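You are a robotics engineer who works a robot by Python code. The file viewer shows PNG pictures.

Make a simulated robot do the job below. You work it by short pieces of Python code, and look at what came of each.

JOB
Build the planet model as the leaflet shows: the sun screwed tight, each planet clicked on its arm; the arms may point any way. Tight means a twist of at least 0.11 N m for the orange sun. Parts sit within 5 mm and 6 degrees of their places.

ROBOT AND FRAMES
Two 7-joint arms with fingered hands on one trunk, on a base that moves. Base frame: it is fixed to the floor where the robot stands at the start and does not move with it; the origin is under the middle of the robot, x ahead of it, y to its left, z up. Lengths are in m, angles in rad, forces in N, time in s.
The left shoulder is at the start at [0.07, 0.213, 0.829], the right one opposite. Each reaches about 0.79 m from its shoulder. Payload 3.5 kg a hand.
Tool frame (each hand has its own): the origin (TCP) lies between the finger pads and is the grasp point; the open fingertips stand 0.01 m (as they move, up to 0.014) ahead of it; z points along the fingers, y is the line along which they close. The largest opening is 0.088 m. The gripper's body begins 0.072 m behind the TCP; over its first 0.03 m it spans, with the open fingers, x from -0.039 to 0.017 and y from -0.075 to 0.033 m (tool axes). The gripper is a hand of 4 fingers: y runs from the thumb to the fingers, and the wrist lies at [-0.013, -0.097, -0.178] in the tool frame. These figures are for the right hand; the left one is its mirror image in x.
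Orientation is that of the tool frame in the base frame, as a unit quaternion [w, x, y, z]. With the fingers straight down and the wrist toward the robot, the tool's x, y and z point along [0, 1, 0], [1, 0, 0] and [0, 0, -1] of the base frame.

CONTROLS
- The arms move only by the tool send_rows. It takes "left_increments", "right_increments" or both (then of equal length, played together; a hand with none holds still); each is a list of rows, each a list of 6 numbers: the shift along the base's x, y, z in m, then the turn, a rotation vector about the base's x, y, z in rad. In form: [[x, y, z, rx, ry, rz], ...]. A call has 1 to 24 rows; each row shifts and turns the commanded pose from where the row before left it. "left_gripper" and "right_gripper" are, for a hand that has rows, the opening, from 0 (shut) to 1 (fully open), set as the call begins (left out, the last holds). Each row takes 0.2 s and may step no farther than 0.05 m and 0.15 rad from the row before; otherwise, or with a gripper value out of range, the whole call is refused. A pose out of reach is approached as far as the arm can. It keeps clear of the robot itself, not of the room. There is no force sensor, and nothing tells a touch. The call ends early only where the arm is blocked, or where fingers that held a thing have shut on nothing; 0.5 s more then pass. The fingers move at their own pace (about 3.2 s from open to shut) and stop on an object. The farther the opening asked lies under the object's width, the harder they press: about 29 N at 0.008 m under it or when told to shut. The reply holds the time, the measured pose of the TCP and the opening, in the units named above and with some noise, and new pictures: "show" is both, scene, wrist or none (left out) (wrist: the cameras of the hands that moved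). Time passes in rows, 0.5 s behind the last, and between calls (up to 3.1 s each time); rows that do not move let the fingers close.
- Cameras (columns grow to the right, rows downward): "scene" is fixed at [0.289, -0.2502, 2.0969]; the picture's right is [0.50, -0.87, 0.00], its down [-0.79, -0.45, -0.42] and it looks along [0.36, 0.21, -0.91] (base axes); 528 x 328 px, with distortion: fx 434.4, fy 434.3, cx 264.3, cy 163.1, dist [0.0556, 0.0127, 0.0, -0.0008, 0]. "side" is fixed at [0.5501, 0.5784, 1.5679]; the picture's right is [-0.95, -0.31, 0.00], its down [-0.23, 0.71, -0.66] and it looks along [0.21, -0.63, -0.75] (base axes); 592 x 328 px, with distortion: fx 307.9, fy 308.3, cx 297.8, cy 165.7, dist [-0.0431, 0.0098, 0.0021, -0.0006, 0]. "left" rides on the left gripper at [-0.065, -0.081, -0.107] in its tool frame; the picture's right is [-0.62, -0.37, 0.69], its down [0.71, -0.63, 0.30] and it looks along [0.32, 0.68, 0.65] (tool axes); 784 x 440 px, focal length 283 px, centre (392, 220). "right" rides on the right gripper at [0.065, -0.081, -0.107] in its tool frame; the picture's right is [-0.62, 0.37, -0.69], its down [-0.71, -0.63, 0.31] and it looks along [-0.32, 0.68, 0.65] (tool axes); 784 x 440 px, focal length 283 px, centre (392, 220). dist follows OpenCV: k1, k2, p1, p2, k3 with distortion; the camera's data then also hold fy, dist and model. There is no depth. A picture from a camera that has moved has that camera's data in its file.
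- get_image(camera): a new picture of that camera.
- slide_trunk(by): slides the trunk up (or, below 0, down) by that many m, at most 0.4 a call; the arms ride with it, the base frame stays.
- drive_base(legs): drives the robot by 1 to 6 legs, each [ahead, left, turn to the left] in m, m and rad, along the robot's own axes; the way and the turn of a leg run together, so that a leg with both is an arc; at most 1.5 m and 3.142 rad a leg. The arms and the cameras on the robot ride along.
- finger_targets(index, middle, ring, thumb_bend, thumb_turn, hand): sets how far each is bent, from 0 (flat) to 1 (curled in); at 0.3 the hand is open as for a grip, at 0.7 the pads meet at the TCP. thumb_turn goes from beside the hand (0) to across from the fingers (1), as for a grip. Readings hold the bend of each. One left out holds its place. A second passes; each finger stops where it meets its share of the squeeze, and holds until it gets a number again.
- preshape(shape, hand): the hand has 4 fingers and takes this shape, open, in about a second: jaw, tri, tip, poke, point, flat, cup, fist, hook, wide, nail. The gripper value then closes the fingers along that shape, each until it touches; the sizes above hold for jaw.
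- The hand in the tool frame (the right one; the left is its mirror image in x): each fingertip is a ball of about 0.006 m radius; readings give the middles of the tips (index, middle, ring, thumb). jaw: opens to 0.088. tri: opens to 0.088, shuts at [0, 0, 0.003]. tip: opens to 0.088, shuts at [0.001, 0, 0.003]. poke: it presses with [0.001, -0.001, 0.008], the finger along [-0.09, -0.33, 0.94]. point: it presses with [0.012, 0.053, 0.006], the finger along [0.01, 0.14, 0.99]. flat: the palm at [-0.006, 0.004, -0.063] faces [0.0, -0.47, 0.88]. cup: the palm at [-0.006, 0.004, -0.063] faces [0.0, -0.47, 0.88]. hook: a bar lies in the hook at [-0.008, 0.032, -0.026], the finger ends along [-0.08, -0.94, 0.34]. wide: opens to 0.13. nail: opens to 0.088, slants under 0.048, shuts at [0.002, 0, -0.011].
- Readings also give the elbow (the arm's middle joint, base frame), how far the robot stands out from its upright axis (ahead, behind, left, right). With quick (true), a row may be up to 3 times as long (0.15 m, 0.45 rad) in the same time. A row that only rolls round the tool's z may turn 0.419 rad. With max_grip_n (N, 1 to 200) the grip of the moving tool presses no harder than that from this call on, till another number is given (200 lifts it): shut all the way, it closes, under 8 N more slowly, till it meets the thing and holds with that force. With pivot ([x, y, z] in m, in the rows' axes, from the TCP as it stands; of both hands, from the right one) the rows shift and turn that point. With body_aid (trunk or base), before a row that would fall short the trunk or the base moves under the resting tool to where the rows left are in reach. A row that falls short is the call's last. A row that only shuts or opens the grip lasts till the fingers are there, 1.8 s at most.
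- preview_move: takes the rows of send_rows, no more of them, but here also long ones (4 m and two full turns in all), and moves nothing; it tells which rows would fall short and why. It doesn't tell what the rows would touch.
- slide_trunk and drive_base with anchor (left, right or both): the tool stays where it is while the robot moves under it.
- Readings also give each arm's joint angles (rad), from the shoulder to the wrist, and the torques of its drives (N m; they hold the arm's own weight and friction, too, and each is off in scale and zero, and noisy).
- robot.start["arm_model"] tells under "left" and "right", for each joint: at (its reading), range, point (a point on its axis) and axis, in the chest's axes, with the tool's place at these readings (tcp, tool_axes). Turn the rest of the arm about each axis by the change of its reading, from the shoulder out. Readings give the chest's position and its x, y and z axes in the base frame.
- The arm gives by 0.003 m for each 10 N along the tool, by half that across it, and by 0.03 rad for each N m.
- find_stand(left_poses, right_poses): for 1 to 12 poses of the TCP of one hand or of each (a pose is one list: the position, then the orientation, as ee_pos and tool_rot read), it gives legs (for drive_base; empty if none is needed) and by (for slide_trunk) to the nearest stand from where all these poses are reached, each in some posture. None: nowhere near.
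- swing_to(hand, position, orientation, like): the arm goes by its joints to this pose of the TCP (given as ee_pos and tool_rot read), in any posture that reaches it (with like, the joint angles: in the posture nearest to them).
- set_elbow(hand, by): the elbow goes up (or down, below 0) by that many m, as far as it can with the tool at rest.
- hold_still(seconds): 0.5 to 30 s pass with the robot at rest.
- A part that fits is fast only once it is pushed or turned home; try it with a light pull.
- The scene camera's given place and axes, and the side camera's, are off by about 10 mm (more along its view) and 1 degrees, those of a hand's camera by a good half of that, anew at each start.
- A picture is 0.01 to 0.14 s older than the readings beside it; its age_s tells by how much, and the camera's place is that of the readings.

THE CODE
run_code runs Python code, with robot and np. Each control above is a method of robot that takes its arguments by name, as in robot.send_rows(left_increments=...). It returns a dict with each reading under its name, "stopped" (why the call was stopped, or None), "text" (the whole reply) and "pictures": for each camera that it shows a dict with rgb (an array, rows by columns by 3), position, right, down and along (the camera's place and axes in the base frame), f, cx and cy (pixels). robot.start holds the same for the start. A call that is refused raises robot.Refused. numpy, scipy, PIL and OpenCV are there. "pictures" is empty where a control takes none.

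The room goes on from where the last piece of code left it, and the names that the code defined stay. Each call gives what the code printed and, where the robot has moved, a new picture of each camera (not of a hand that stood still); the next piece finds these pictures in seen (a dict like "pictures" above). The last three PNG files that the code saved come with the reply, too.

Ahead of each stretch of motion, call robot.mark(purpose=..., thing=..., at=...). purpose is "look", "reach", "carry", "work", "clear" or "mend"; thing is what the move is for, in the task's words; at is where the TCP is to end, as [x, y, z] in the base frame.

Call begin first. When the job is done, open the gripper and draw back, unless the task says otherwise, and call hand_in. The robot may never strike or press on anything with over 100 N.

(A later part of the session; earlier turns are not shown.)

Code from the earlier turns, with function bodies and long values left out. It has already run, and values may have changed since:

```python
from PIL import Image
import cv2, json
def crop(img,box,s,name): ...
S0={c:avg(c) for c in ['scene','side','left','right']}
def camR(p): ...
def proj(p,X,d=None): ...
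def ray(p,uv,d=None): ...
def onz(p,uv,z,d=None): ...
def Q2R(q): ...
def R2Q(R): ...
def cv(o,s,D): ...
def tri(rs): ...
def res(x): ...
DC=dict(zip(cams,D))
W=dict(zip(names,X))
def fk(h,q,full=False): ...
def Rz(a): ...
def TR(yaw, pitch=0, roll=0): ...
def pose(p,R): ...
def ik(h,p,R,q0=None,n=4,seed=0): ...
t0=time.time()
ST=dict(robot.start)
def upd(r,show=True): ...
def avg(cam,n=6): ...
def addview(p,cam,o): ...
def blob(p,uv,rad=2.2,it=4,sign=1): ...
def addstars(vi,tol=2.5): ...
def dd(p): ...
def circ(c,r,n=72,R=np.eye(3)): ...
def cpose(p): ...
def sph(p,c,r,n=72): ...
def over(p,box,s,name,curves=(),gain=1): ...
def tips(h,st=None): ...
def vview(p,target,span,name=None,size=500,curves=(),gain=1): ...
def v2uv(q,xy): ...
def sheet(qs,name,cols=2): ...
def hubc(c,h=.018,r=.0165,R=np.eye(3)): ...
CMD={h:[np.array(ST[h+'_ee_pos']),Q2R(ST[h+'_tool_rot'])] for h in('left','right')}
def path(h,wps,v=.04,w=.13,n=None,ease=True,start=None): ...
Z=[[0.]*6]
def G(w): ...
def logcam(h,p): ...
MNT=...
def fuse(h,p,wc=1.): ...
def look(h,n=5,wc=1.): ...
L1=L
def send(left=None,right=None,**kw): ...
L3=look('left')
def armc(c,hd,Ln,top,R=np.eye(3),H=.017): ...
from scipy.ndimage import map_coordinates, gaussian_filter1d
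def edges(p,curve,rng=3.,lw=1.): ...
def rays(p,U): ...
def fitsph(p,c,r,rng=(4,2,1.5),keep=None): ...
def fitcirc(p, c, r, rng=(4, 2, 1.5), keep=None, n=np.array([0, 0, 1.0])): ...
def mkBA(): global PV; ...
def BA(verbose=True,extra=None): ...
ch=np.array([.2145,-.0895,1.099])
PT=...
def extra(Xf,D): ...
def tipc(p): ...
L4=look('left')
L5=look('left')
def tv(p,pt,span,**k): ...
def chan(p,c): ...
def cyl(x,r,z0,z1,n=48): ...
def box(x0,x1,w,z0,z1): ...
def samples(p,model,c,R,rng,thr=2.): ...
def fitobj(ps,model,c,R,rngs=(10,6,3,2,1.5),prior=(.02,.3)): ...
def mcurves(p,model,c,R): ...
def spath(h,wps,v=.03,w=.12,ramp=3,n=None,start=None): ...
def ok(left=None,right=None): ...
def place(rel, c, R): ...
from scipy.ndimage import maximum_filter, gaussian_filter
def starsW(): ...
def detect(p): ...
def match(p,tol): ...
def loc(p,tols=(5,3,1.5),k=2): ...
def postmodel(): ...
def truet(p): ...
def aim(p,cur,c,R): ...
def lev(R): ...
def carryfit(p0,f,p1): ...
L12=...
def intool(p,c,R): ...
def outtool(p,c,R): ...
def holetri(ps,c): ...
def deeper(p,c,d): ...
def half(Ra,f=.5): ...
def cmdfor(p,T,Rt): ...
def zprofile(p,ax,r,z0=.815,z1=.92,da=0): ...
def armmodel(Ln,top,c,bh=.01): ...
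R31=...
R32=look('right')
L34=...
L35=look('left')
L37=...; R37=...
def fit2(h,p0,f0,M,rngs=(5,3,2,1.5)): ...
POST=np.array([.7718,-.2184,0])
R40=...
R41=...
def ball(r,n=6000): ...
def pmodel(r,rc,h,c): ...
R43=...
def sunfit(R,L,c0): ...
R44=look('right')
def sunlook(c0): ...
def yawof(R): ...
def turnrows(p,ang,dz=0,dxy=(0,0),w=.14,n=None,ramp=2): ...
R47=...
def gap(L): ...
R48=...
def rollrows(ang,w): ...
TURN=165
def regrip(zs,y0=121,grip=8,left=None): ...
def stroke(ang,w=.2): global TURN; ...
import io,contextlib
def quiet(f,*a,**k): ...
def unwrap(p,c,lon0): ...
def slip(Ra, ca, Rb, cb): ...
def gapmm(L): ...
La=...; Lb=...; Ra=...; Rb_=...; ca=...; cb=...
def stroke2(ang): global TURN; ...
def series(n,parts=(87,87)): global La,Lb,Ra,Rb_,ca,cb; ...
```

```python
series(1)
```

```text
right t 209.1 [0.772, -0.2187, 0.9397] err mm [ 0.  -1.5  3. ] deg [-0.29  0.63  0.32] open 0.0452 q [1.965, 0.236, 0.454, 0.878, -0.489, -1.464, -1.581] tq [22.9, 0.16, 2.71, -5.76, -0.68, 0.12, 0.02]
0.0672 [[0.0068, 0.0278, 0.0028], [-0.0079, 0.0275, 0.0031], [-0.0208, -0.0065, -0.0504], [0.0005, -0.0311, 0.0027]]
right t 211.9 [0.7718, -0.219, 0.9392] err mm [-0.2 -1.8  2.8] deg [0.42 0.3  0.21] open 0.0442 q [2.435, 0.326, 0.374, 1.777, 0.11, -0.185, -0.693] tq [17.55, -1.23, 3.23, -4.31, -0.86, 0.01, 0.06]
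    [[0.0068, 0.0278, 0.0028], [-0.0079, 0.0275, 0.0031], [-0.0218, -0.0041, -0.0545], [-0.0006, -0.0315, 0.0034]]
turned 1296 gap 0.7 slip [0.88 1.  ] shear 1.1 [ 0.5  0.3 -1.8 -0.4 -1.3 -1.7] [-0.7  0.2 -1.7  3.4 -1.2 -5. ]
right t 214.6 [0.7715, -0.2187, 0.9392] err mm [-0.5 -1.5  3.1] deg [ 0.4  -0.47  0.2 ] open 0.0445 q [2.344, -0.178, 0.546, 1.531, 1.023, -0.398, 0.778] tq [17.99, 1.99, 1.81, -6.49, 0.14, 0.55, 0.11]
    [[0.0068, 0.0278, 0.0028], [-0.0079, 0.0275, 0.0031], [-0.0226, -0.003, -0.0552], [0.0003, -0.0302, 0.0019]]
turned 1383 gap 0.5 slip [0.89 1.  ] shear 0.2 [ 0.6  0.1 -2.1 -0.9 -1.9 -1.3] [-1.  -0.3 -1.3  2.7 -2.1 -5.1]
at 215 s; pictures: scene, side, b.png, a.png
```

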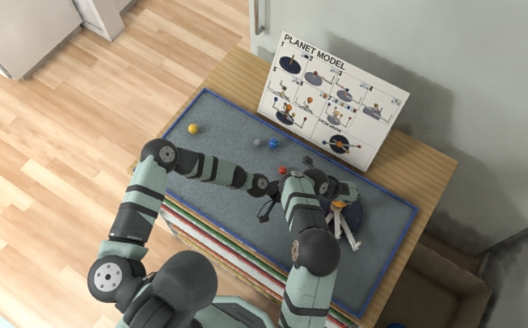

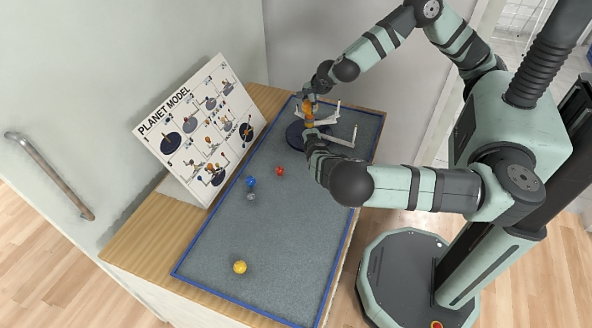

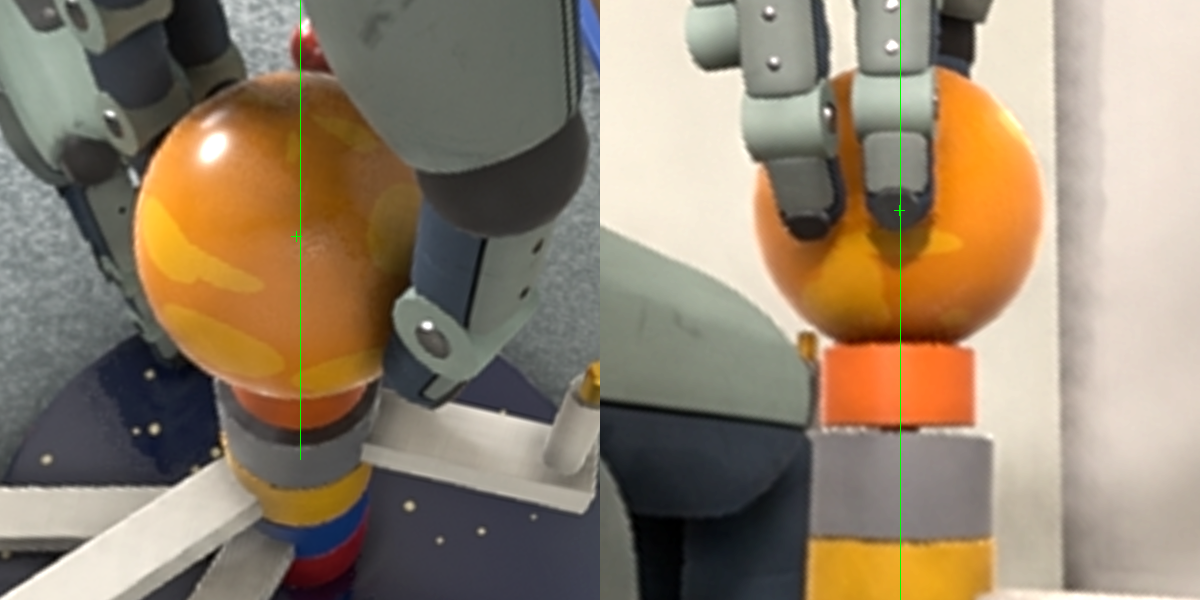

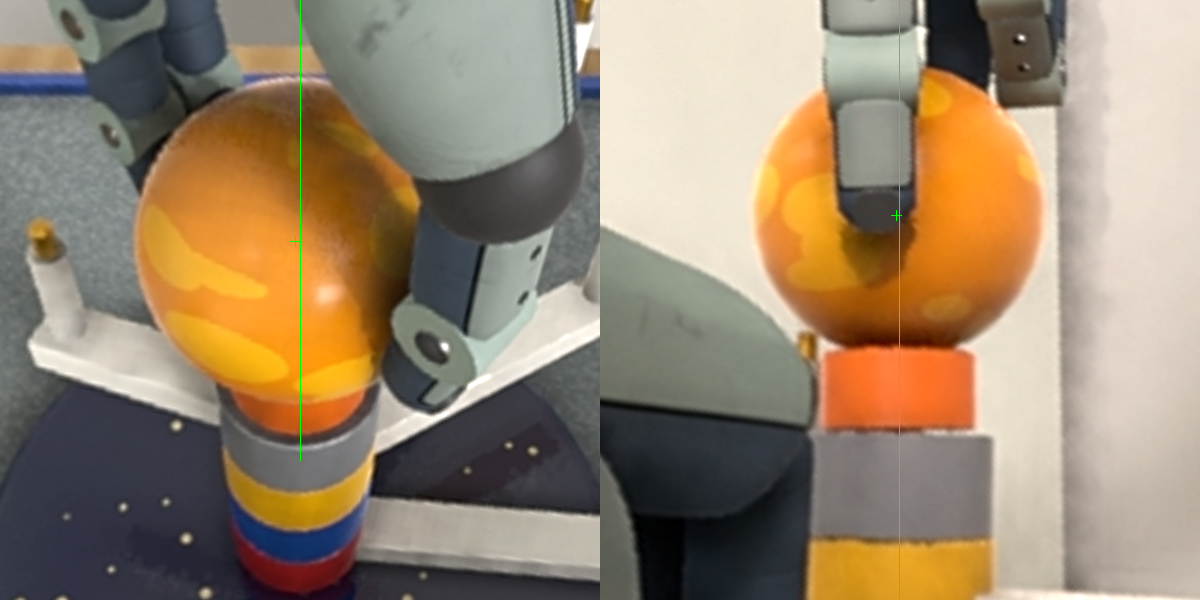

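```python
def step(a):
    global Rb_,Lb,cb
    if not stroke2(a): return False
    Rb_,Lb,cb=quiet(sunlook,ca); s=slip(Ra,ca,Rb_,cb); t1=np.array(ST['right_fingertips']); sh=((t1-t0)[:2,0].mean()-(t1-t0)[3,0])*1000
    print('turned',TURN,'gap',gapmm(Lb),'slip',np.round(s,2),'shear %.1f'%sh,(Lb['dv']*1000).round(1),(Rb_['dv']*1000).round(1))
    return not(s[0]<.2 or abs(s[1])>4 or abs(sh)>3 or np.abs(Rb_['dv'][3:]).max()>.012)
if regrip(cb[2]-.0005,grip=10):
    Ra,La,ca=quiet(sunlook,cb); Image.open('a.png').save('b.png'); t0=np.array(ST['right_fingertips'])
    for a in(50,30,30,30):
        if not step(a): break
```

```text
right t 222.0 [0.7715, -0.2198, 0.9385] err mm [-0.5 -2.6  2.7] deg [-0.34  0.38  0.32] open 0.0444 q [1.974, 0.236, 0.445, 0.892, -0.489, -1.452, -1.585] tq [22.26, -0.68, 2.87, -6.49, -0.58, 0.12, 0.02]
0.067 [[0.0068, 0.0287, 0.0031], [-0.0071, 0.0279, 0.0027], [-0.0211, -0.0058, -0.0493], [0.0004, -0.0292, 0.0014]]
right t 224.1 [0.7714, -0.2196, 0.9383] err mm [-0.6 -2.4  2.7] deg [0.21 0.55 0.36] open 0.0435 q [2.293, 0.354, 0.332, 1.494, -0.19, -0.674, -1.19] tq [19.95, -0.74, 2.58, -6.94, -0.68, 0.52, 0.0]
    [[0.0085, 0.0283, 0.0027], [-0.0074, 0.0274, 0.0023], [-0.0216, -0.004, -0.0551], [-0.0009, -0.0296, 0.0019]]
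turned 1433 gap 0.4 slip [0.5 0.5] shear 2.0 [ 0.6  0.2 -1.9 -0.4 -1.3 -1.8] [-0.8  0.7 -2.   5.7 -0.7 -2. ]
right t 225.6 [0.7725, -0.2198, 0.9385] err mm [ 0.5 -2.6  3. ] deg [0.34 0.47 0.99] open 0.043 q [2.414, 0.34, 0.346, 1.728, 0.024, -0.279, -0.817] tq [19.35, -0.87, 3.49, -5.38, -1.09, 0.04, 0.23]
    [[0.0085, 0.0283, 0.0027], [-0.0066, 0.0271, 0.0035], [-0.0216, -0.004, -0.0551], [-0.0019, -0.0291, 0.0023]]
turned 1463 gap 0.5 slip [0.42 9.  ] shear 3.4 [ 0.5  0.1 -2.  -1.  -3.2 -1.3] [-0.7  0.6 -1.3  3.1 -1.6 -6.8]
at 226 s; pictures: scene, right, side, b.png, a.png
```

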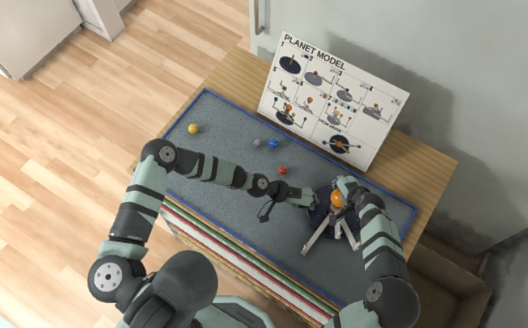

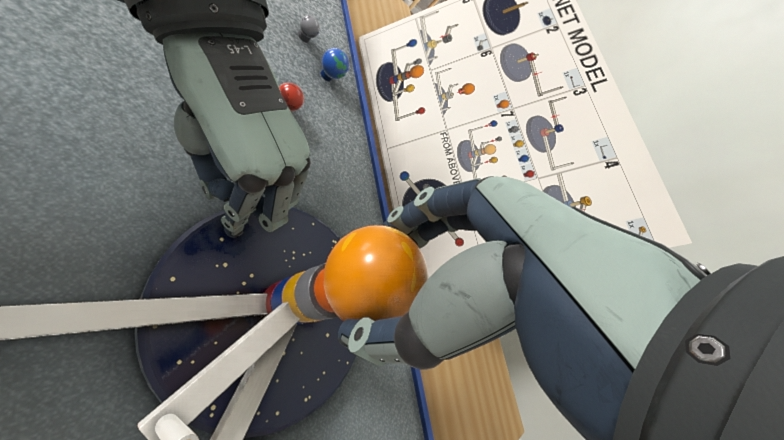

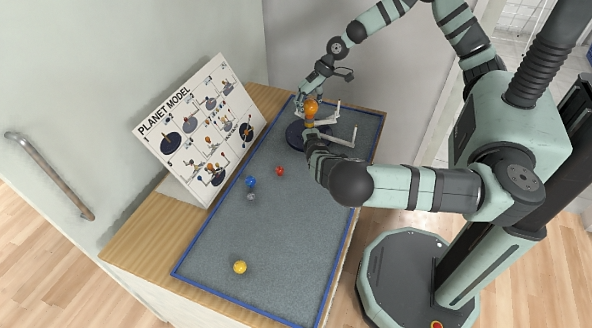

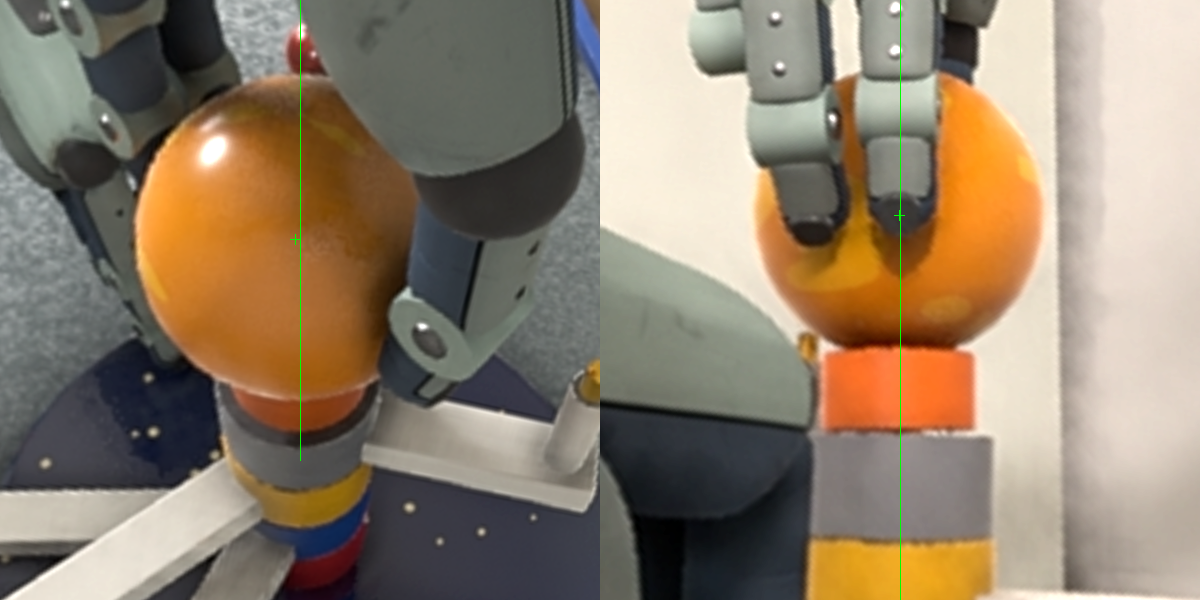

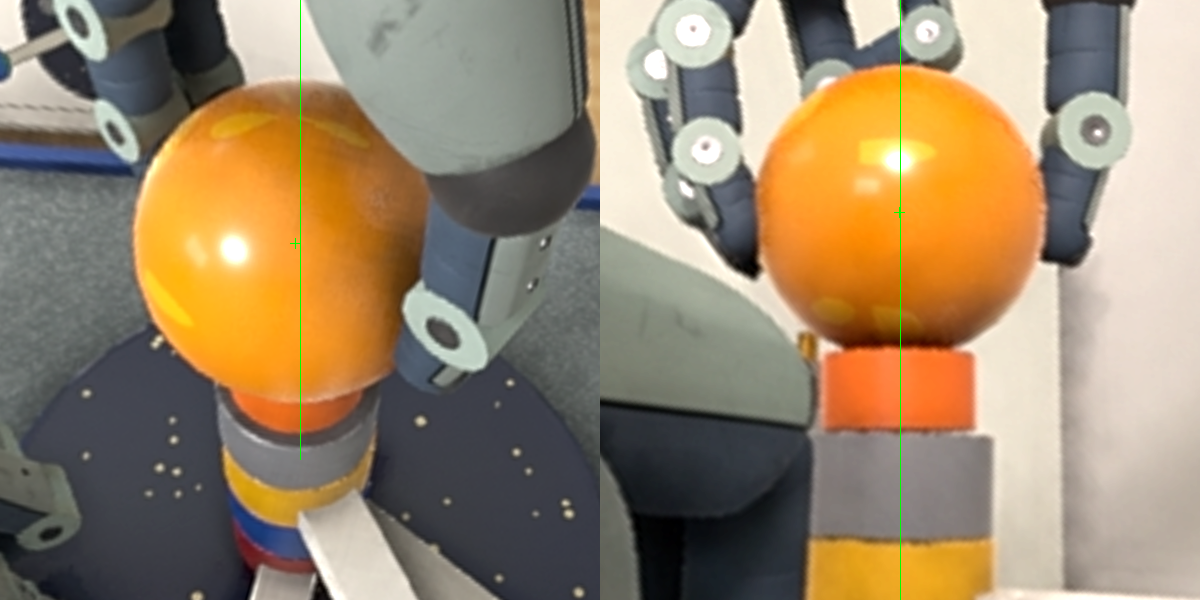

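```python
robot.mark(purpose='clear',thing='orange sun',at=[.79,-.37,.92])
r=send(right=Z,rg=G(.068))
R50=look('right'); L50=look('left'); loc(R50); loc(L50); c50=sunfit(R50,L50,cb); print(slip(Rb_,cb,R50,c50),gapmm(L50))
MP=[(cyl(0,.0024,0,.007,24),'y',0),(cyl(0,.004,-.02,0,24),'w',0)]  # origin: the shoulder of the rod
PIN={}
for n,hd_,Ln,ps in[('g',32.5,.055,[R44,R48,R40]),('y',206,.0905,[R44,R48,L37]),('b',238,.128,[R43,L37,R37]),('r',173.5,.163,[R43,R44,R31])]:
    c,_=fitobj(ps,MP,POST+Rz(hd_)@[Ln,0,0]+[0,0,.911],np.eye(3),rngs=(12,8,5,3,2,1.5),prior=(.02,.001)); PIN[n]=c; d=c-POST; print(n,np.hypot(*d[:2]),np.degrees(np.arctan2(d[1],d[0])))
sheet([vview(p,PIN[n],.04,size=300,gain=1.2,curves=mcurves(p,MP,PIN[n],np.eye(3))) for n,p in[('g',Ra),('y',Ra),('b',R43),('r',Ra),('g',R48),('y',L50),('b',L50),('r',R31)]],'a.png',4)
HM=np.array([(365,235),(395,195),(480,170),(520,175),(784,250),(784,440),(540,440),(420,375),(320,375),(320,320)],np.float32)
def vis(T,Rt,X):
    u=proj(PT['right'],(np.array(X)-T)@Rt,DC['right']); return np.array([min(a,b,784-a,440-b,-cv2.pointPolygonTest(HM,(float(a),float(b)),True)) for a,b in u])
for T,y,pt in[([.79,-.37,.92],78,0),([.79,-.37,.89],85,0),([.78,-.39,.88],85,-5),([.78,-.39,.87],90,-5),([.80,-.38,.87],85,0),([.77,-.40,.87],90,-10)]:
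    Rt=TR(y,pt); T=np.array(T); print(T,y,pt,T+Rt@MNT['right'][0],vis(T,Rt,[PIN[n]+[0,0,.015] for n in 'gybr']).round(),np.round(ik('right',T-ch,Rt)[:2],2))
```

```text
right t 227.2 [0.7715, -0.2188, 0.9394] err mm [-0.5 -1.6  3.9] deg [0.39 0.58 0.33] open 0.0673 q [2.419, 0.337, 0.349, 1.733, 0.031, -0.274, -0.803] tq [16.82, -0.78, 2.82, -5.14, -0.75, 0.35, 0.01]
loc right 31 med px 0.14 [-0.7  0.2 -2.   2.8 -1.5 -4.4]
loc left 11 med px 0.19 [ 0.2  0.3 -1.6 -0.5 -1.6 -1.6]
sun [ 0.7715 -0.2176  0.9357] r 0.0267 0.0264 e 0.29 0.16 in tool [-0.0009  0.0014  0.0037]
(np.float64(0.8578062208856269), 0.0) 0.2
fit [ 0.8193 -0.1841  0.9101] ypr [ 0. -0. -0.] n [0, 3, 22] med 0.28
g 0.05856162928993143 35.860396673035076
fit [ 0.6917 -0.2616  0.9051] ypr [-0. -0.  0.] n [22, 29, 29] med 0.46
y 0.09098812861307849 -151.6424709630306
fit [ 0.7038 -0.3241  0.9108] ypr [ 0. -0.  0.] n [11, 14, 10] med 0.39
b 0.1256861549608651 -122.75572486929133
fit [ 0.6112 -0.198   0.9091] ypr [-0. -0. -0.] n [21, 21, 51] med 0.32
r 0.16190327956131653 172.7515630803564
[ 0.79 -0.37  0.92] 78 0 [ 0.709  -0.4359  1.027 ] [  58.   36.  101. -129.] [0.  0.5]
[ 0.79 -0.37  0.89] 85 0 [ 0.7177 -0.4453  0.997 ] [  50.   12.   58. -143.] [0.  0.5]
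[ 0.78 -0.39  0.88] 85 -5 [ 0.7069 -0.4743  0.9795] [  48.   20.   55. -111.] [0.  0.5]
[ 0.78 -0.39  0.87] 90 -5 [ 0.7145 -0.4803  0.9695] [ 41.  23.  48. -95.] [0.   0.51]
[ 0.8  -0.38  0.87] 85 0 [ 0.7277 -0.4553  0.977 ] [  79.  -40.   -7. -202.] [0.   0.55]
[ 0.77 -0.4   0.87] 90 -10 [ 0.7045 -0.4986  0.9613] [ 27.  47.  69. -55.] [0.   0.53]
at 227 s; pictures: scene, right, side, a.png
```

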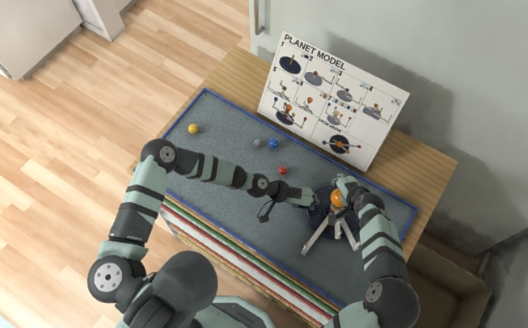

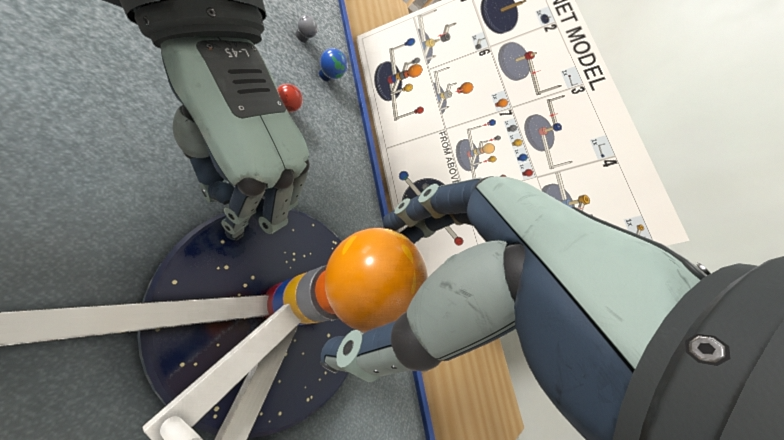

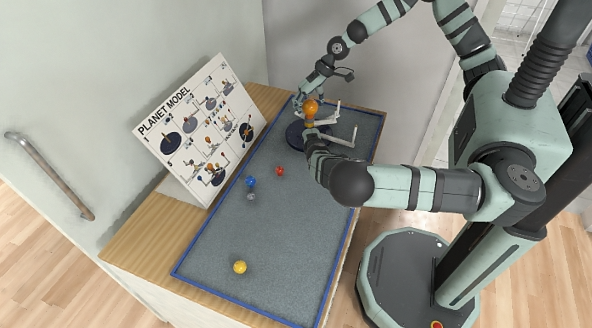

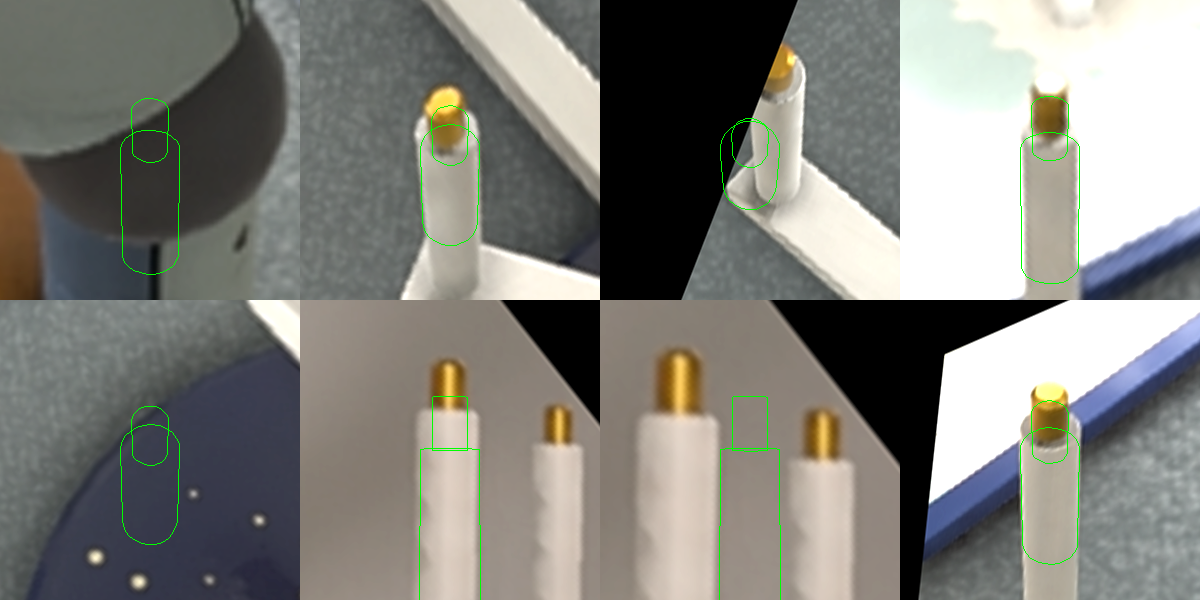

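```python
PL={}
for n,r0,ps in[('gp',.011,[L34,L35,R31,R32,R50,L3]),('bp',.0162,[L4,L5,L3,R31,R32,R50,R47]),('rp',.0128,[L4,L5,L3,L12,R31,R32]),('yp',.016,[L1,L3,R31,R32,S0['left'],S0['side']])]:
    o=[fitsph(p,W[n],r0,rng=(3,2,1.5)) for p in ps]; c=tri([ray(p,x[1],dd(p)) for p,x in zip(ps,o)])
    o=[fitsph(p,c,r0,rng=(2,1.5)) for p in ps]; c=tri([ray(p,x[1],dd(p)) for p,x in zip(ps,o)])
    rr=np.median([x[2] for x in o]); PL[n[0]]=(c,rr); print(n,c,np.array([x[2] for x in o]),np.array([np.linalg.norm(proj(p,c,dd(p))-x[1]) for p,x in zip(ps,o)]).round(1))
sheet([vview(p,PL[n][0]-[0,0,.004],.055,size=380,gain=gn,curves=mcurves(p,pmodel(PL[n][1],.007,PL[n][0][2]-.8053,'g'),PL[n][0],np.eye(3))) for n,p,gn in[('g',L35,1.6),('b',L4,1.6),('r',L5,1.6),('y',L1,1.3),('g',R32,1),('r',R32,1)]],'a.png',3)
```

```text
gp [0.8555 0.1058 0.8236] [0.0112 0.0125 0.0114 0.0116 0.0114 0.0105] [0.8 2.9 0.7 0.5 1.9 1.2]
bp [0.8785 0.0558 0.8301] [0.0165 0.0167 0.0165 0.0161 0.0161 0.0161 0.0163] [0.7 0.4 0.3 0.8 0.9 1.3 1.5]
rp [ 0.8103 -0.0162  0.825 ] [0.0128 0.0128 0.0127 0.0132 0.0128 0.0129] [0.8 0.3 0.4 0.6 0.2 0.2]
yp [0.7928 0.3154 0.8281] [0.0161 0.0163 0.0153 0.0152 0.0155 0.0157] [0.6 0.3 0.2 0.3 0.3 0.3]
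at 227 s; pictures: a.png
```

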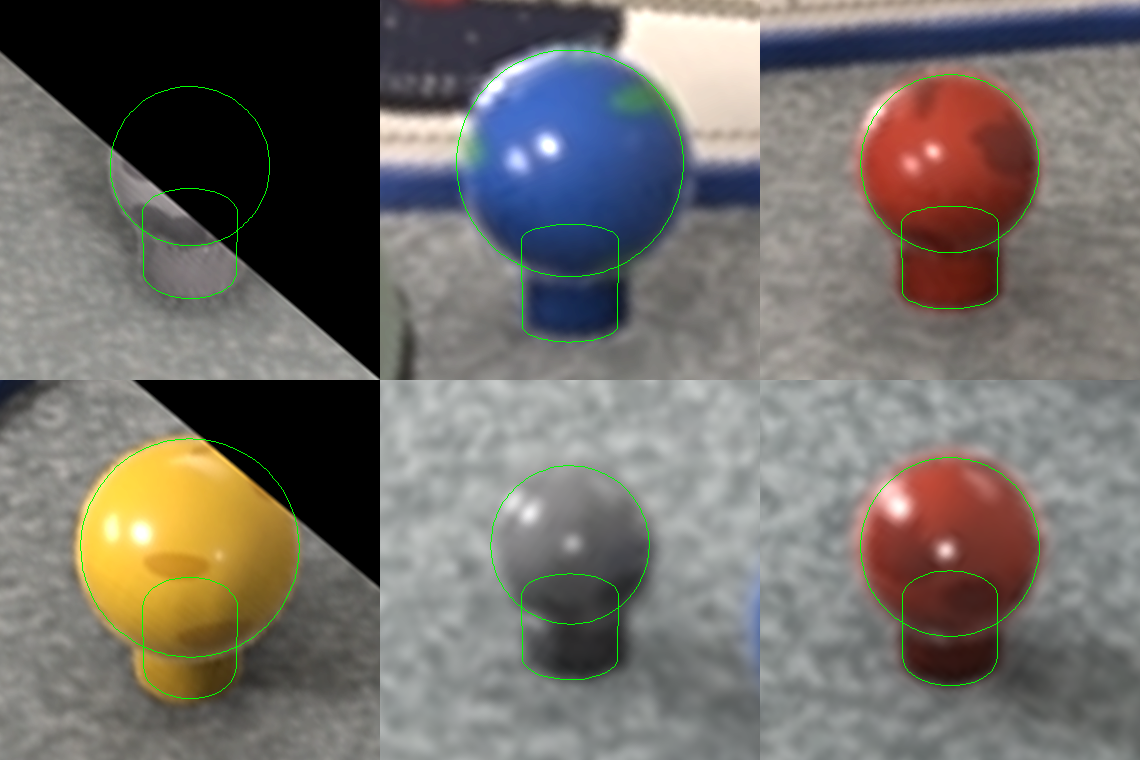

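```python
PR=dict(g=.0114,r=.0129,b=.0165,y=.016); PM={n:pmodel(PR[n],.0072,PR[n]+.007,n) for n in PR}
rr=spath('right',[(CMD['right'][0]+[0,0,.045],None),([.776,-.29,.985],TR(60,-2)),([.78,-.375,.94],TR(80,-5)),([.78,-.39,.88],TR(85,-5))],v=.035,ramp=2)
rl=spath('left',[(CMD['left'][0]+[-.002,.006,.025],None),([.755,-.07,.895],TR(-48,-14))],v=.02,w=.1,ramp=2)
if ok(rl,rr):
    r=send(left=rl,right=rr,rg=G(.05))
    GP=PL['g'][0]*[1,1,0]
    robot.mark(purpose='reach',thing='grey planet',at=[GP[0],GP[1],.826])
    r=upd(robot.preshape(shape='tri',hand='left'),False)
    rl=spath('left',[([.835,.08,.895],TR(-16,-3)),(GP+[0,0,.875],TR(-10,-1)),(GP+[0,0,.85],TR(-10,-1))],v=.028,w=.11,ramp=2)
    if ok(rl):
        r=send(left=rl,lg=G(.036)); print(r['left_fingertips'])
        L51=look('left'); R51=look('right'); loc(R51)
        c,uv,r_,e=fitsph(L51,PL['g'][0],PR['g'],rng=(4,2,1.5)); print(c,r_,e,onz(L51,uv,.8237,dd(L51)),truet(L51)[0])
        sheet([vview(L51,PL['g'][0],.08,size=600,gain=1.5,curves=[sph(L51,c,PR['g'])]),vview(R51,POST+[0,0,.92],.2,size=600)],'a.png')
```

```text
left t 229.7 [0.7554, -0.0708, 0.8987] err mm [ 0.4 -0.8  3.7] deg [-0.44 -0.22 -0.07] open 0.0 q [2.061, 0.506, 0.822, 1.861, 0.183, 0.152, -1.08] tq [14.59, -1.23, 5.89, -2.11, -1.17, 0.23, 0.02]
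right t 229.7 [0.7813, -0.3913, 0.8848] err mm [ 1.3 -1.3  4.8] deg [0.07 0.54 0.43] open 0.0492 q [1.96, 0.637, 0.312, 0.977, -0.449, -1.197, -1.506] tq [19.39, -2.65, 2.81, -5.23, -0.8, 0.09, -0.01]
left t 233.2 [0.8554, 0.1056, 0.852] err mm [-0.1 -0.2  2. ] deg [-0.02 -0.22  0.35] open 0.0359 q [1.988, 0.483, 0.716, 1.429, 0.501, 0.045, -0.714] tq [16.27, -1.48, 5.01, -2.84, -0.75, 0.38, -0.01]
[[-0.0065, 0.0238, 0.003], [0.0064, 0.0241, 0.0027], [0.0214, -0.0064, -0.0467], [-0.0005, -0.0245, 0.0033]]
loc right 30 med px 0.10 [-0.7  0.4 -1.4  0.4 -0.9 -0.9]
[0.8516 0.1026 0.8276] 0.01180898444053888 0.3311812408594451 [0.8544 0.104  0.8237] [0.8553 0.1057 0.8515]
at 233 s; pictures: scene, right, left, side, a.png
```

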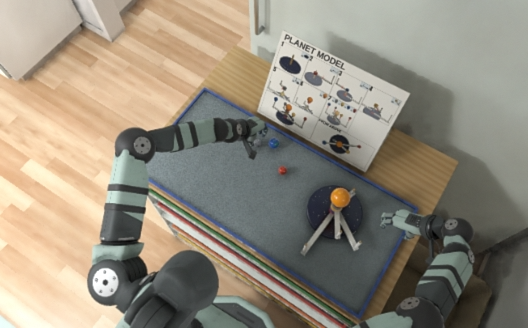

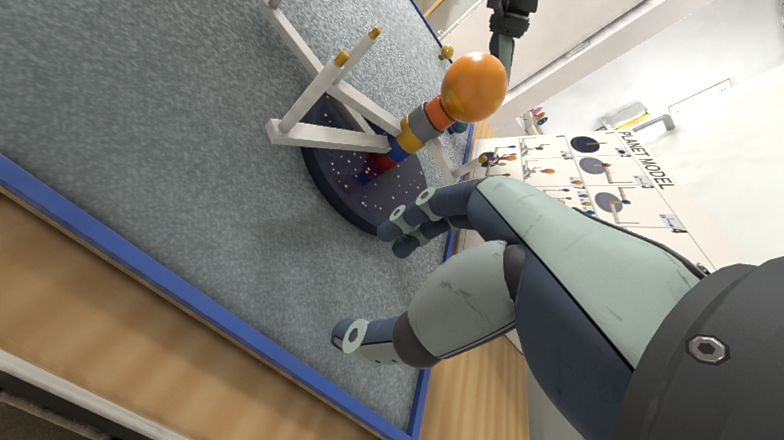

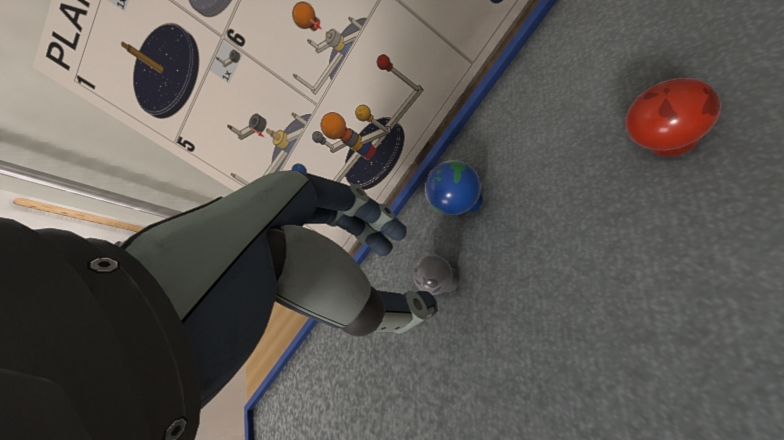

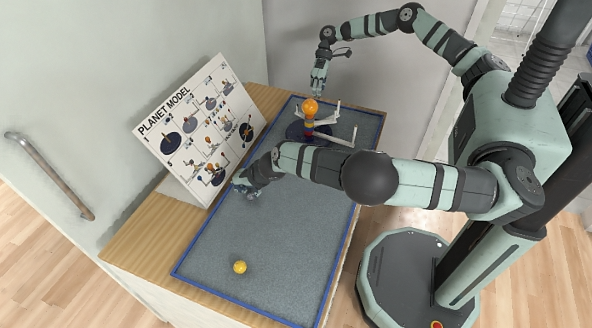

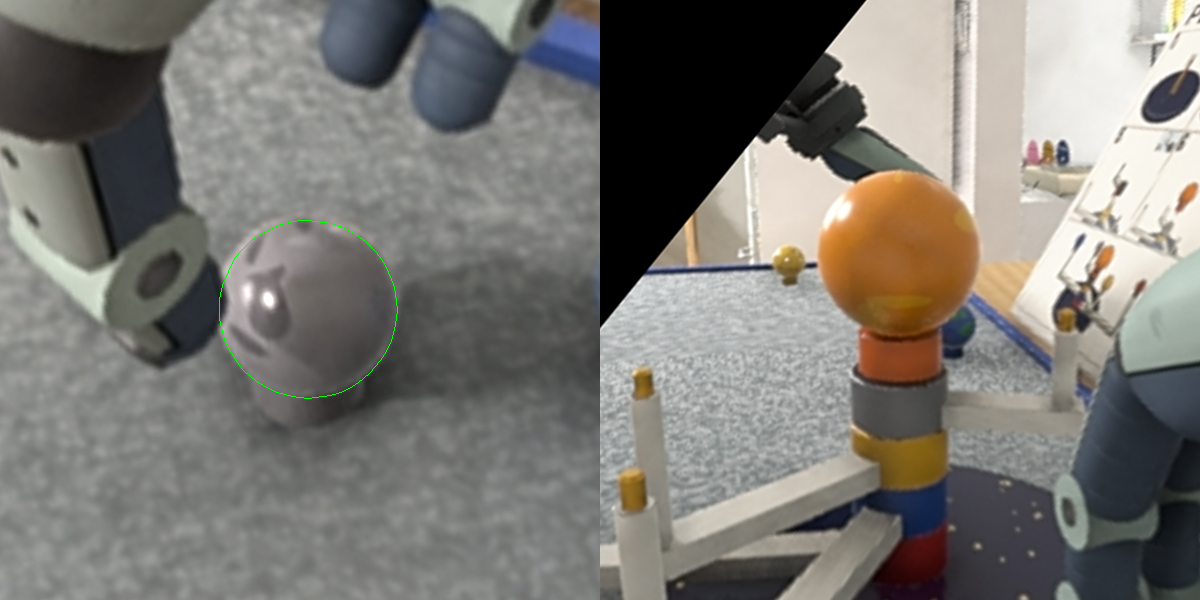

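```python
GPc=np.array([.8548,.1046,.8237])
tg=cmdfor(L51,GPc+[0,0,.0018]+TR(-10)@[0,.001,0],TR(-10,-1))
r=send(left=spath('left',[tg],v=.01,ramp=2),lg=G(.031)); print(r['left_fingertips'])
L52=look('left')
r=send(left=Z,lg=0,max_grip_n=6); print(r['left_fingertips'])
L53=look('left')
for p in(L52,L53):
    c,uv,r_,e=fitsph(p,GPc,PR['g'],rng=(4,2,1.5)); print(c,r_,e,intool(p,onz(p,uv,.8237,dd(p)),np.eye(3))[0])
sheet([tv(p,[0,0,.005],.06,size=600,gain=1.7) for p in(L52,L53)],'a.png')
```

```text
left t 234.3 [0.8541, 0.1048, 0.8262] err mm [-1.8  0.3  2.2] deg [-0.01 -0.15  0.25] open 0.0315 q [1.934, 0.473, 0.702, 1.408, 0.456, 0.07, -0.726] tq [15.81, -1.4, 4.92, -3.13, -0.79, 0.36, 0.02]
[[-0.0069, 0.0213, 0.0035], [0.0069, 0.0213, 0.0028], [0.0206, -0.0056, -0.0455], [0.0004, -0.022, 0.0022]]
left t 235.8 [0.8541, 0.1048, 0.8261] err mm [-1.8  0.3  2.1] deg [-0.01 -0.15  0.25] open 0.019 q [1.932, 0.473, 0.702, 1.408, 0.456, 0.07, -0.724] tq [16.26, -1.63, 5.11, -2.97, -0.72, 0.29, 0.05]
[[-0.0067, 0.0137, 0.003], [0.0077, 0.0126, 0.0021], [0.0218, -0.0067, -0.0504], [0.0007, -0.0162, 0.0016]]
[0.849  0.1022 0.8298] 0.012063707559827537 0.16921212129427365 [-0.0004 -0.0003  0.0021]
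[0.8499 0.1023 0.8294] 0.011987075349469113 0.2976521876223242 [-0.0005  0.0003  0.002 ]
at 236 s; pictures: scene, left, side, a.png
```

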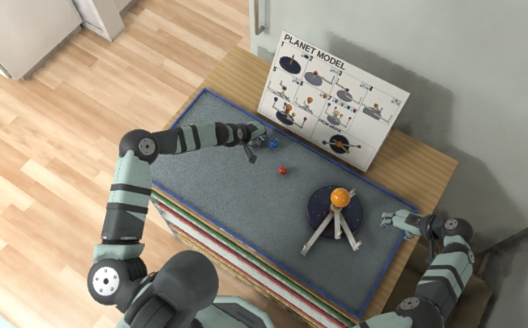

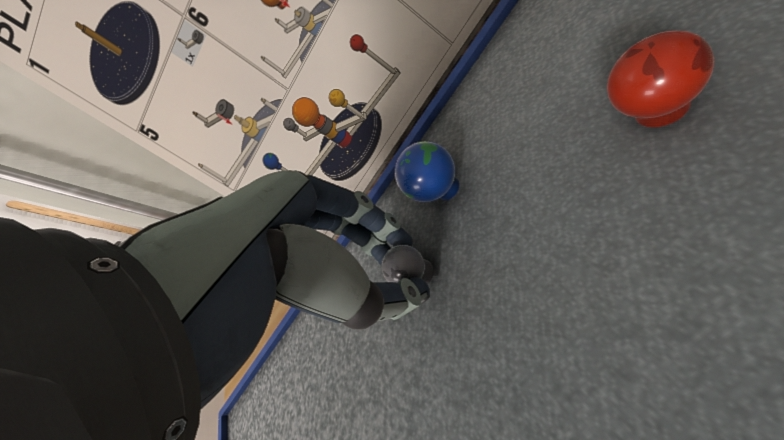

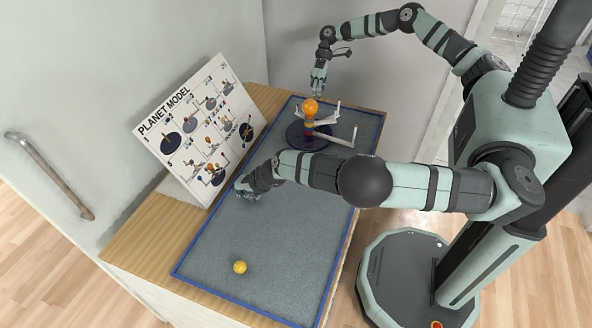

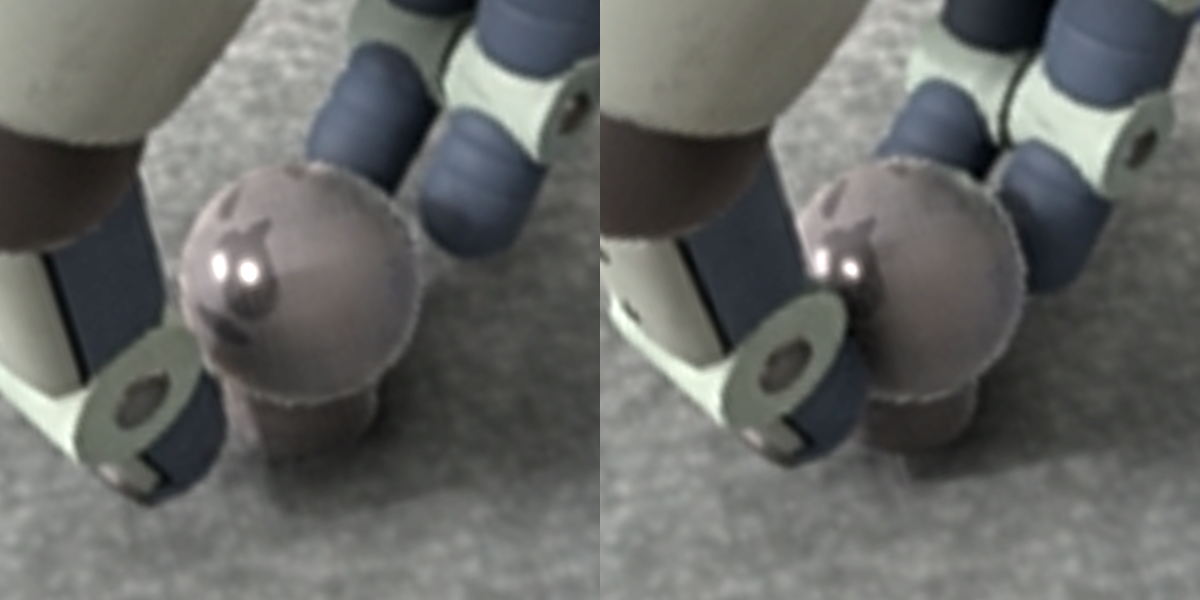

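```python
PR['g']=.012; PM['g']=pmodel(.012,.0072,.019,'g')
def goldblob(p,X,rad=.012):
    u=proj(p,X,dd(p)); s=p['f']/((X-cpose(p)[0])@cpose(p)[1][:,2]); m=(chan(p,'y')>45).astype(np.uint8)
    n,lab,st,ce=cv2.connectedComponentsWithStats(m); best=None
    for i in range(1,n):
        d=np.linalg.norm(ce[i]+.5-u)
        if d<rad*s and 8e-6*s*s<st[i,4]<120e-6*s*s and(best is None or d<best[0]): best=(d,ce[i]+.5)
    return None if best is None else best[1]
def pinfit(ps,X):
    o=[(p,goldblob(p,X+[0,0,.0035])) for p in ps]; o=[(p,u) for p,u in o if u is not None]
    c=tri([ray(p,u,dd(p)) for p,u in o])-[0,0,.0035] if len(o)>1 else onz(o[0][0],o[0][1],X[2]+.0035,dd(o[0][0]))-[0,0,.0035]
    print('pin',len(o),c,'r %.4f hd %.1f'%(np.hypot(*(c-POST)[:2]),np.degrees(np.arctan2(*(c-POST)[[1,0]]))),[np.linalg.norm(proj(p,c+[0,0,.0035],dd(p))-u).round(1) for p,u in o]); return c
for n,hd_,Ln,ps in[('g',32.5,.055,[R44,R48,R51]),('y',206,.0905,[R44,R48,L50,R51]),('b',240,.128,[R48,L50,R51]),('r',173.5,.163,[R31,R43,R44])]:
    PIN[n]=pinfit(ps,POST+Rz(hd_)@[Ln,0,0]+[0,0,.9105])
def hold(p,n,rel):  # the held planet's place in the tool frame, at the known distance
    T,Rt=truet(p); c0=T+Rt@rel; c,uv,r_,e=fitsph(p,c0,PR[n],rng=(4,2,1.5)); t,v=ray(p,uv,dd(p)); c=t+v*np.linalg.norm(c0-t); print('held',uv,'r %.4f e %.2f'%(r_,e),Rt.T@(c-T),c); return c,Rt.T@(c-T)
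relp=np.array([-.0007,-.0003,.0014]); _,relp=hold(L53,'g',relp)
robot.mark(purpose='carry',thing='grey planet',at=[PIN['g'][0],PIN['g'][1],.931])
r=send(left=spath('left',[(CMD['left'][0]+[0,0,.02],None)],v=.008,ramp=2)); print(r['left_fingertips'])
L54=look('left'); c54,rel2=hold(L54,'g',relp)
if np.linalg.norm(rel2-relp)<.0015:
    tg=aim(L54,(c54,np.eye(3)),PIN['g']+[0,0,.007+.019+.014],Rz(-40))
    rows=spath('left',[([.848,.075,.90],TR(-15,-1)),([.83,-.10,.955],TR(-42,-1)),tg],v=.03)
    if ok(rows):
        r=send(left=rows); print(r['left_fingertips'])
        L55=look('left'); R55=look('right'); loc(L55); loc(R55); c55,rel2=hold(L55,'g',relp)
        sheet([vview(p,PIN['g']+[0,0,.022],.07,size=650,gain=gn,curves=[np.array([PIN['g']+[0,0,-.02],PIN['g']+[0,0,.06]]),c55]) for p,gn in((L55,1.7),(R55,1.1))],'a.png')
```

```text
Traceback (most recent call last):
  File "code70", line 15, in <module>
    PIN[n]=pinfit(ps,POST+Rz(hd_)@[Ln,0,0]+[0,0,.9105])
           ~~~~~~^^^^^^^^^^^^^^^^^^^^^^^^^^^^^^^^^^^^^^
  File "code70", line 12, in pinfit
    c=tri([ray(p,u,dd(p)) for p,u in o])-[0,0,.0035] if len(o)>1 else onz(o[0][0],o[0][1],X[2]+.0035,dd(o[0][0]))-[0,0,.0035]
                                                                          ~^^^
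IndexError: list index out of range
at 236 s; pictures: none, as the robot has not moved
```

```python
X=POST+Rz(32.5)@[.055,0,0]+[0,0,.9105]
sheet([vview(p,X,.1,size=400,curves=[X,circ(POST+[0,0,.914],.055)]) for p in(R44,R48,R51)],'a.png',3)
for p,u in((R44,(346,392)),(R48,(353,206)),(R51,(484,159))): 
    c=onz(p,u,.914,dd(p)); print(c,np.hypot(*(c-POST)[:2]),np.degrees(np.arctan2(*(c-POST)[[1,0]])))
```

```text
[ 0.8231 -0.2397  0.914 ] 0.055527634245191256 -22.55843429215609
[ 0.8225 -0.2405  0.914 ] 0.0552779733925924 -23.574552379313282
[ 0.8266 -0.2315  0.914 ] 0.0563847951171367 -13.40172929883699
at 236 s; pictures: a.png
```

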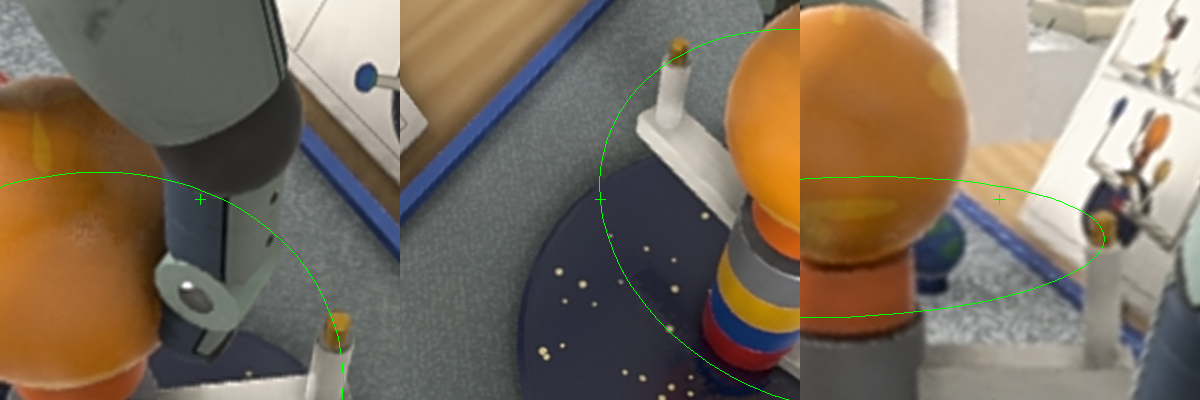

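```python
for p,u in((R40,(498,133)),(R41,(543,150)),(R43,(341,386))): 
    c=onz(p,u,.914,dd(p)); print(c,np.hypot(*(c-POST)[:2]),np.degrees(np.arctan2(*(c-POST)[[1,0]])))
for n,hd_,Ln,ps in[('g',-23,.055,[R44,R48,R51,L50]),('y',206,.0905,[R44,R48,L50,R51]),('b',240,.128,[R48,L50,R51]),('r',173.5,.163,[R31,R43,R44])]:
    PIN[n]=pinfit(ps,POST+Rz(hd_)@[Ln,0,0]+[0,0,.9105])
for y in(-80,-90,-100):
    print(y,ok(spath('left',[([.848,.075,.90],TR(-15,-1)),([.85,-.12,.96],TR(y+10,-1)),(PIN['g']+[0,0,.042],TR(y,-1)),(PIN['g']+[0,0,.018],TR(y,-1))],v=.04)),ik('left',PIN['g']+[0,0,.03]-ch,TR(y,-1)))
```

```text
[ 0.8206 -0.1811  0.914 ] 0.06147792166727258 37.38895513957707
[ 0.8332 -0.2199  0.914 ] 0.0614119338629329 -1.3571881908272372
[ 0.8223 -0.2395  0.914 ] 0.0547602506888118 -22.65695886692805
pin 3 [ 0.8224 -0.2401  0.9117] r 0.0550 hd -23.3 [np.float64(0.5), np.float64(0.7), np.float64(0.3)]
pin 4 [ 0.6917 -0.262   0.9099] r 0.0912 hd -151.5 [np.float64(1.0), np.float64(0.2), np.float64(0.8), np.float64(1.1)]
pin 1 [ 0.6929 -0.2645  0.9105] r 0.0914 hd -149.7 [np.float64(0.0)]
pin 3 [ 0.6072 -0.1944  0.9069] r 0.1664 hd 171.7 [np.float64(1.3), np.float64(0.6), np.float64(0.2)]
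left hand would fall short: row 14, 15, 16 (row 14: the arm is stretched; short by 0.008 m and 0.017 rad; no clear posture reaches the last pose from here; it does with the base 0.1 m ahead and 0.0 to the left; it does with the tool turned by [0.087, -0.524, 0.017] rad about the base axes; with body_aid the robot looks for a place from which the rows are in reach)
left fingertips at the last pose, as now bent (base frame): [[0.818, -0.256, 0.929], [0.831, -0.253, 0.929], [0.841, -0.23, 0.981], [0.819, -0.225, 0.929]]
-80 False (np.float64(0.3640268113022843), np.float64(0.020000002811453255), array([ 1.7209, -0.3814,  0.6087,  0.2654, -0.0257, -1.0785, -1.0082]))
left hand would fall short: row 15, 16, 17, 18 (row 15: the arm is stretched; short by 0.033 m and 0.052 rad; no clear posture reaches the last pose from here; it does with the base 0.1 m ahead and 0.0 to the left; it does with the tool turned by [0.0, -0.524, 0.017] rad about the base axes; with body_aid the robot looks for a place from which the rows are in reach)
left fingertips at the last pose, as now bent (base frame): [[0.815, -0.255, 0.929], [0.829, -0.254, 0.929], [0.843, -0.234, 0.981], [0.822, -0.225, 0.929]]
-90 False (np.float64(1.4722010899537115), np.float64(0.0200036792074893), array([ 1.6925, -0.3814,  0.6595,  0.2152, -0.0081, -1.1651, -1.1924]))
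left hand would fall short: row 15, 16, 17, 18, 19 (row 15: the arm is stretched; short by 0.036 m and 0.07 rad; no clear posture reaches the last pose from here; it does with the base 0.1 m ahead and 0.0 to the left; it does with the tool turned by [-0.087, -0.524, 0.017] rad about the base axes; with body_aid the robot looks for a place from which the rows are in reach)
left fingertips at the last pose, as now bent (base frame): [[0.813, -0.254, 0.929], [0.827, -0.255, 0.929], [0.844, -0.238, 0.981], [0.825, -0.225, 0.929]]
-100 False (np.float64(2.666633606394685), np.float64(0.022462069133699858), array([ 1.6821, -0.379 ,  0.6916,  0.1977,  0.0003, -1.2371, -1.3555]))
at 236 s; pictures: scene, side
```

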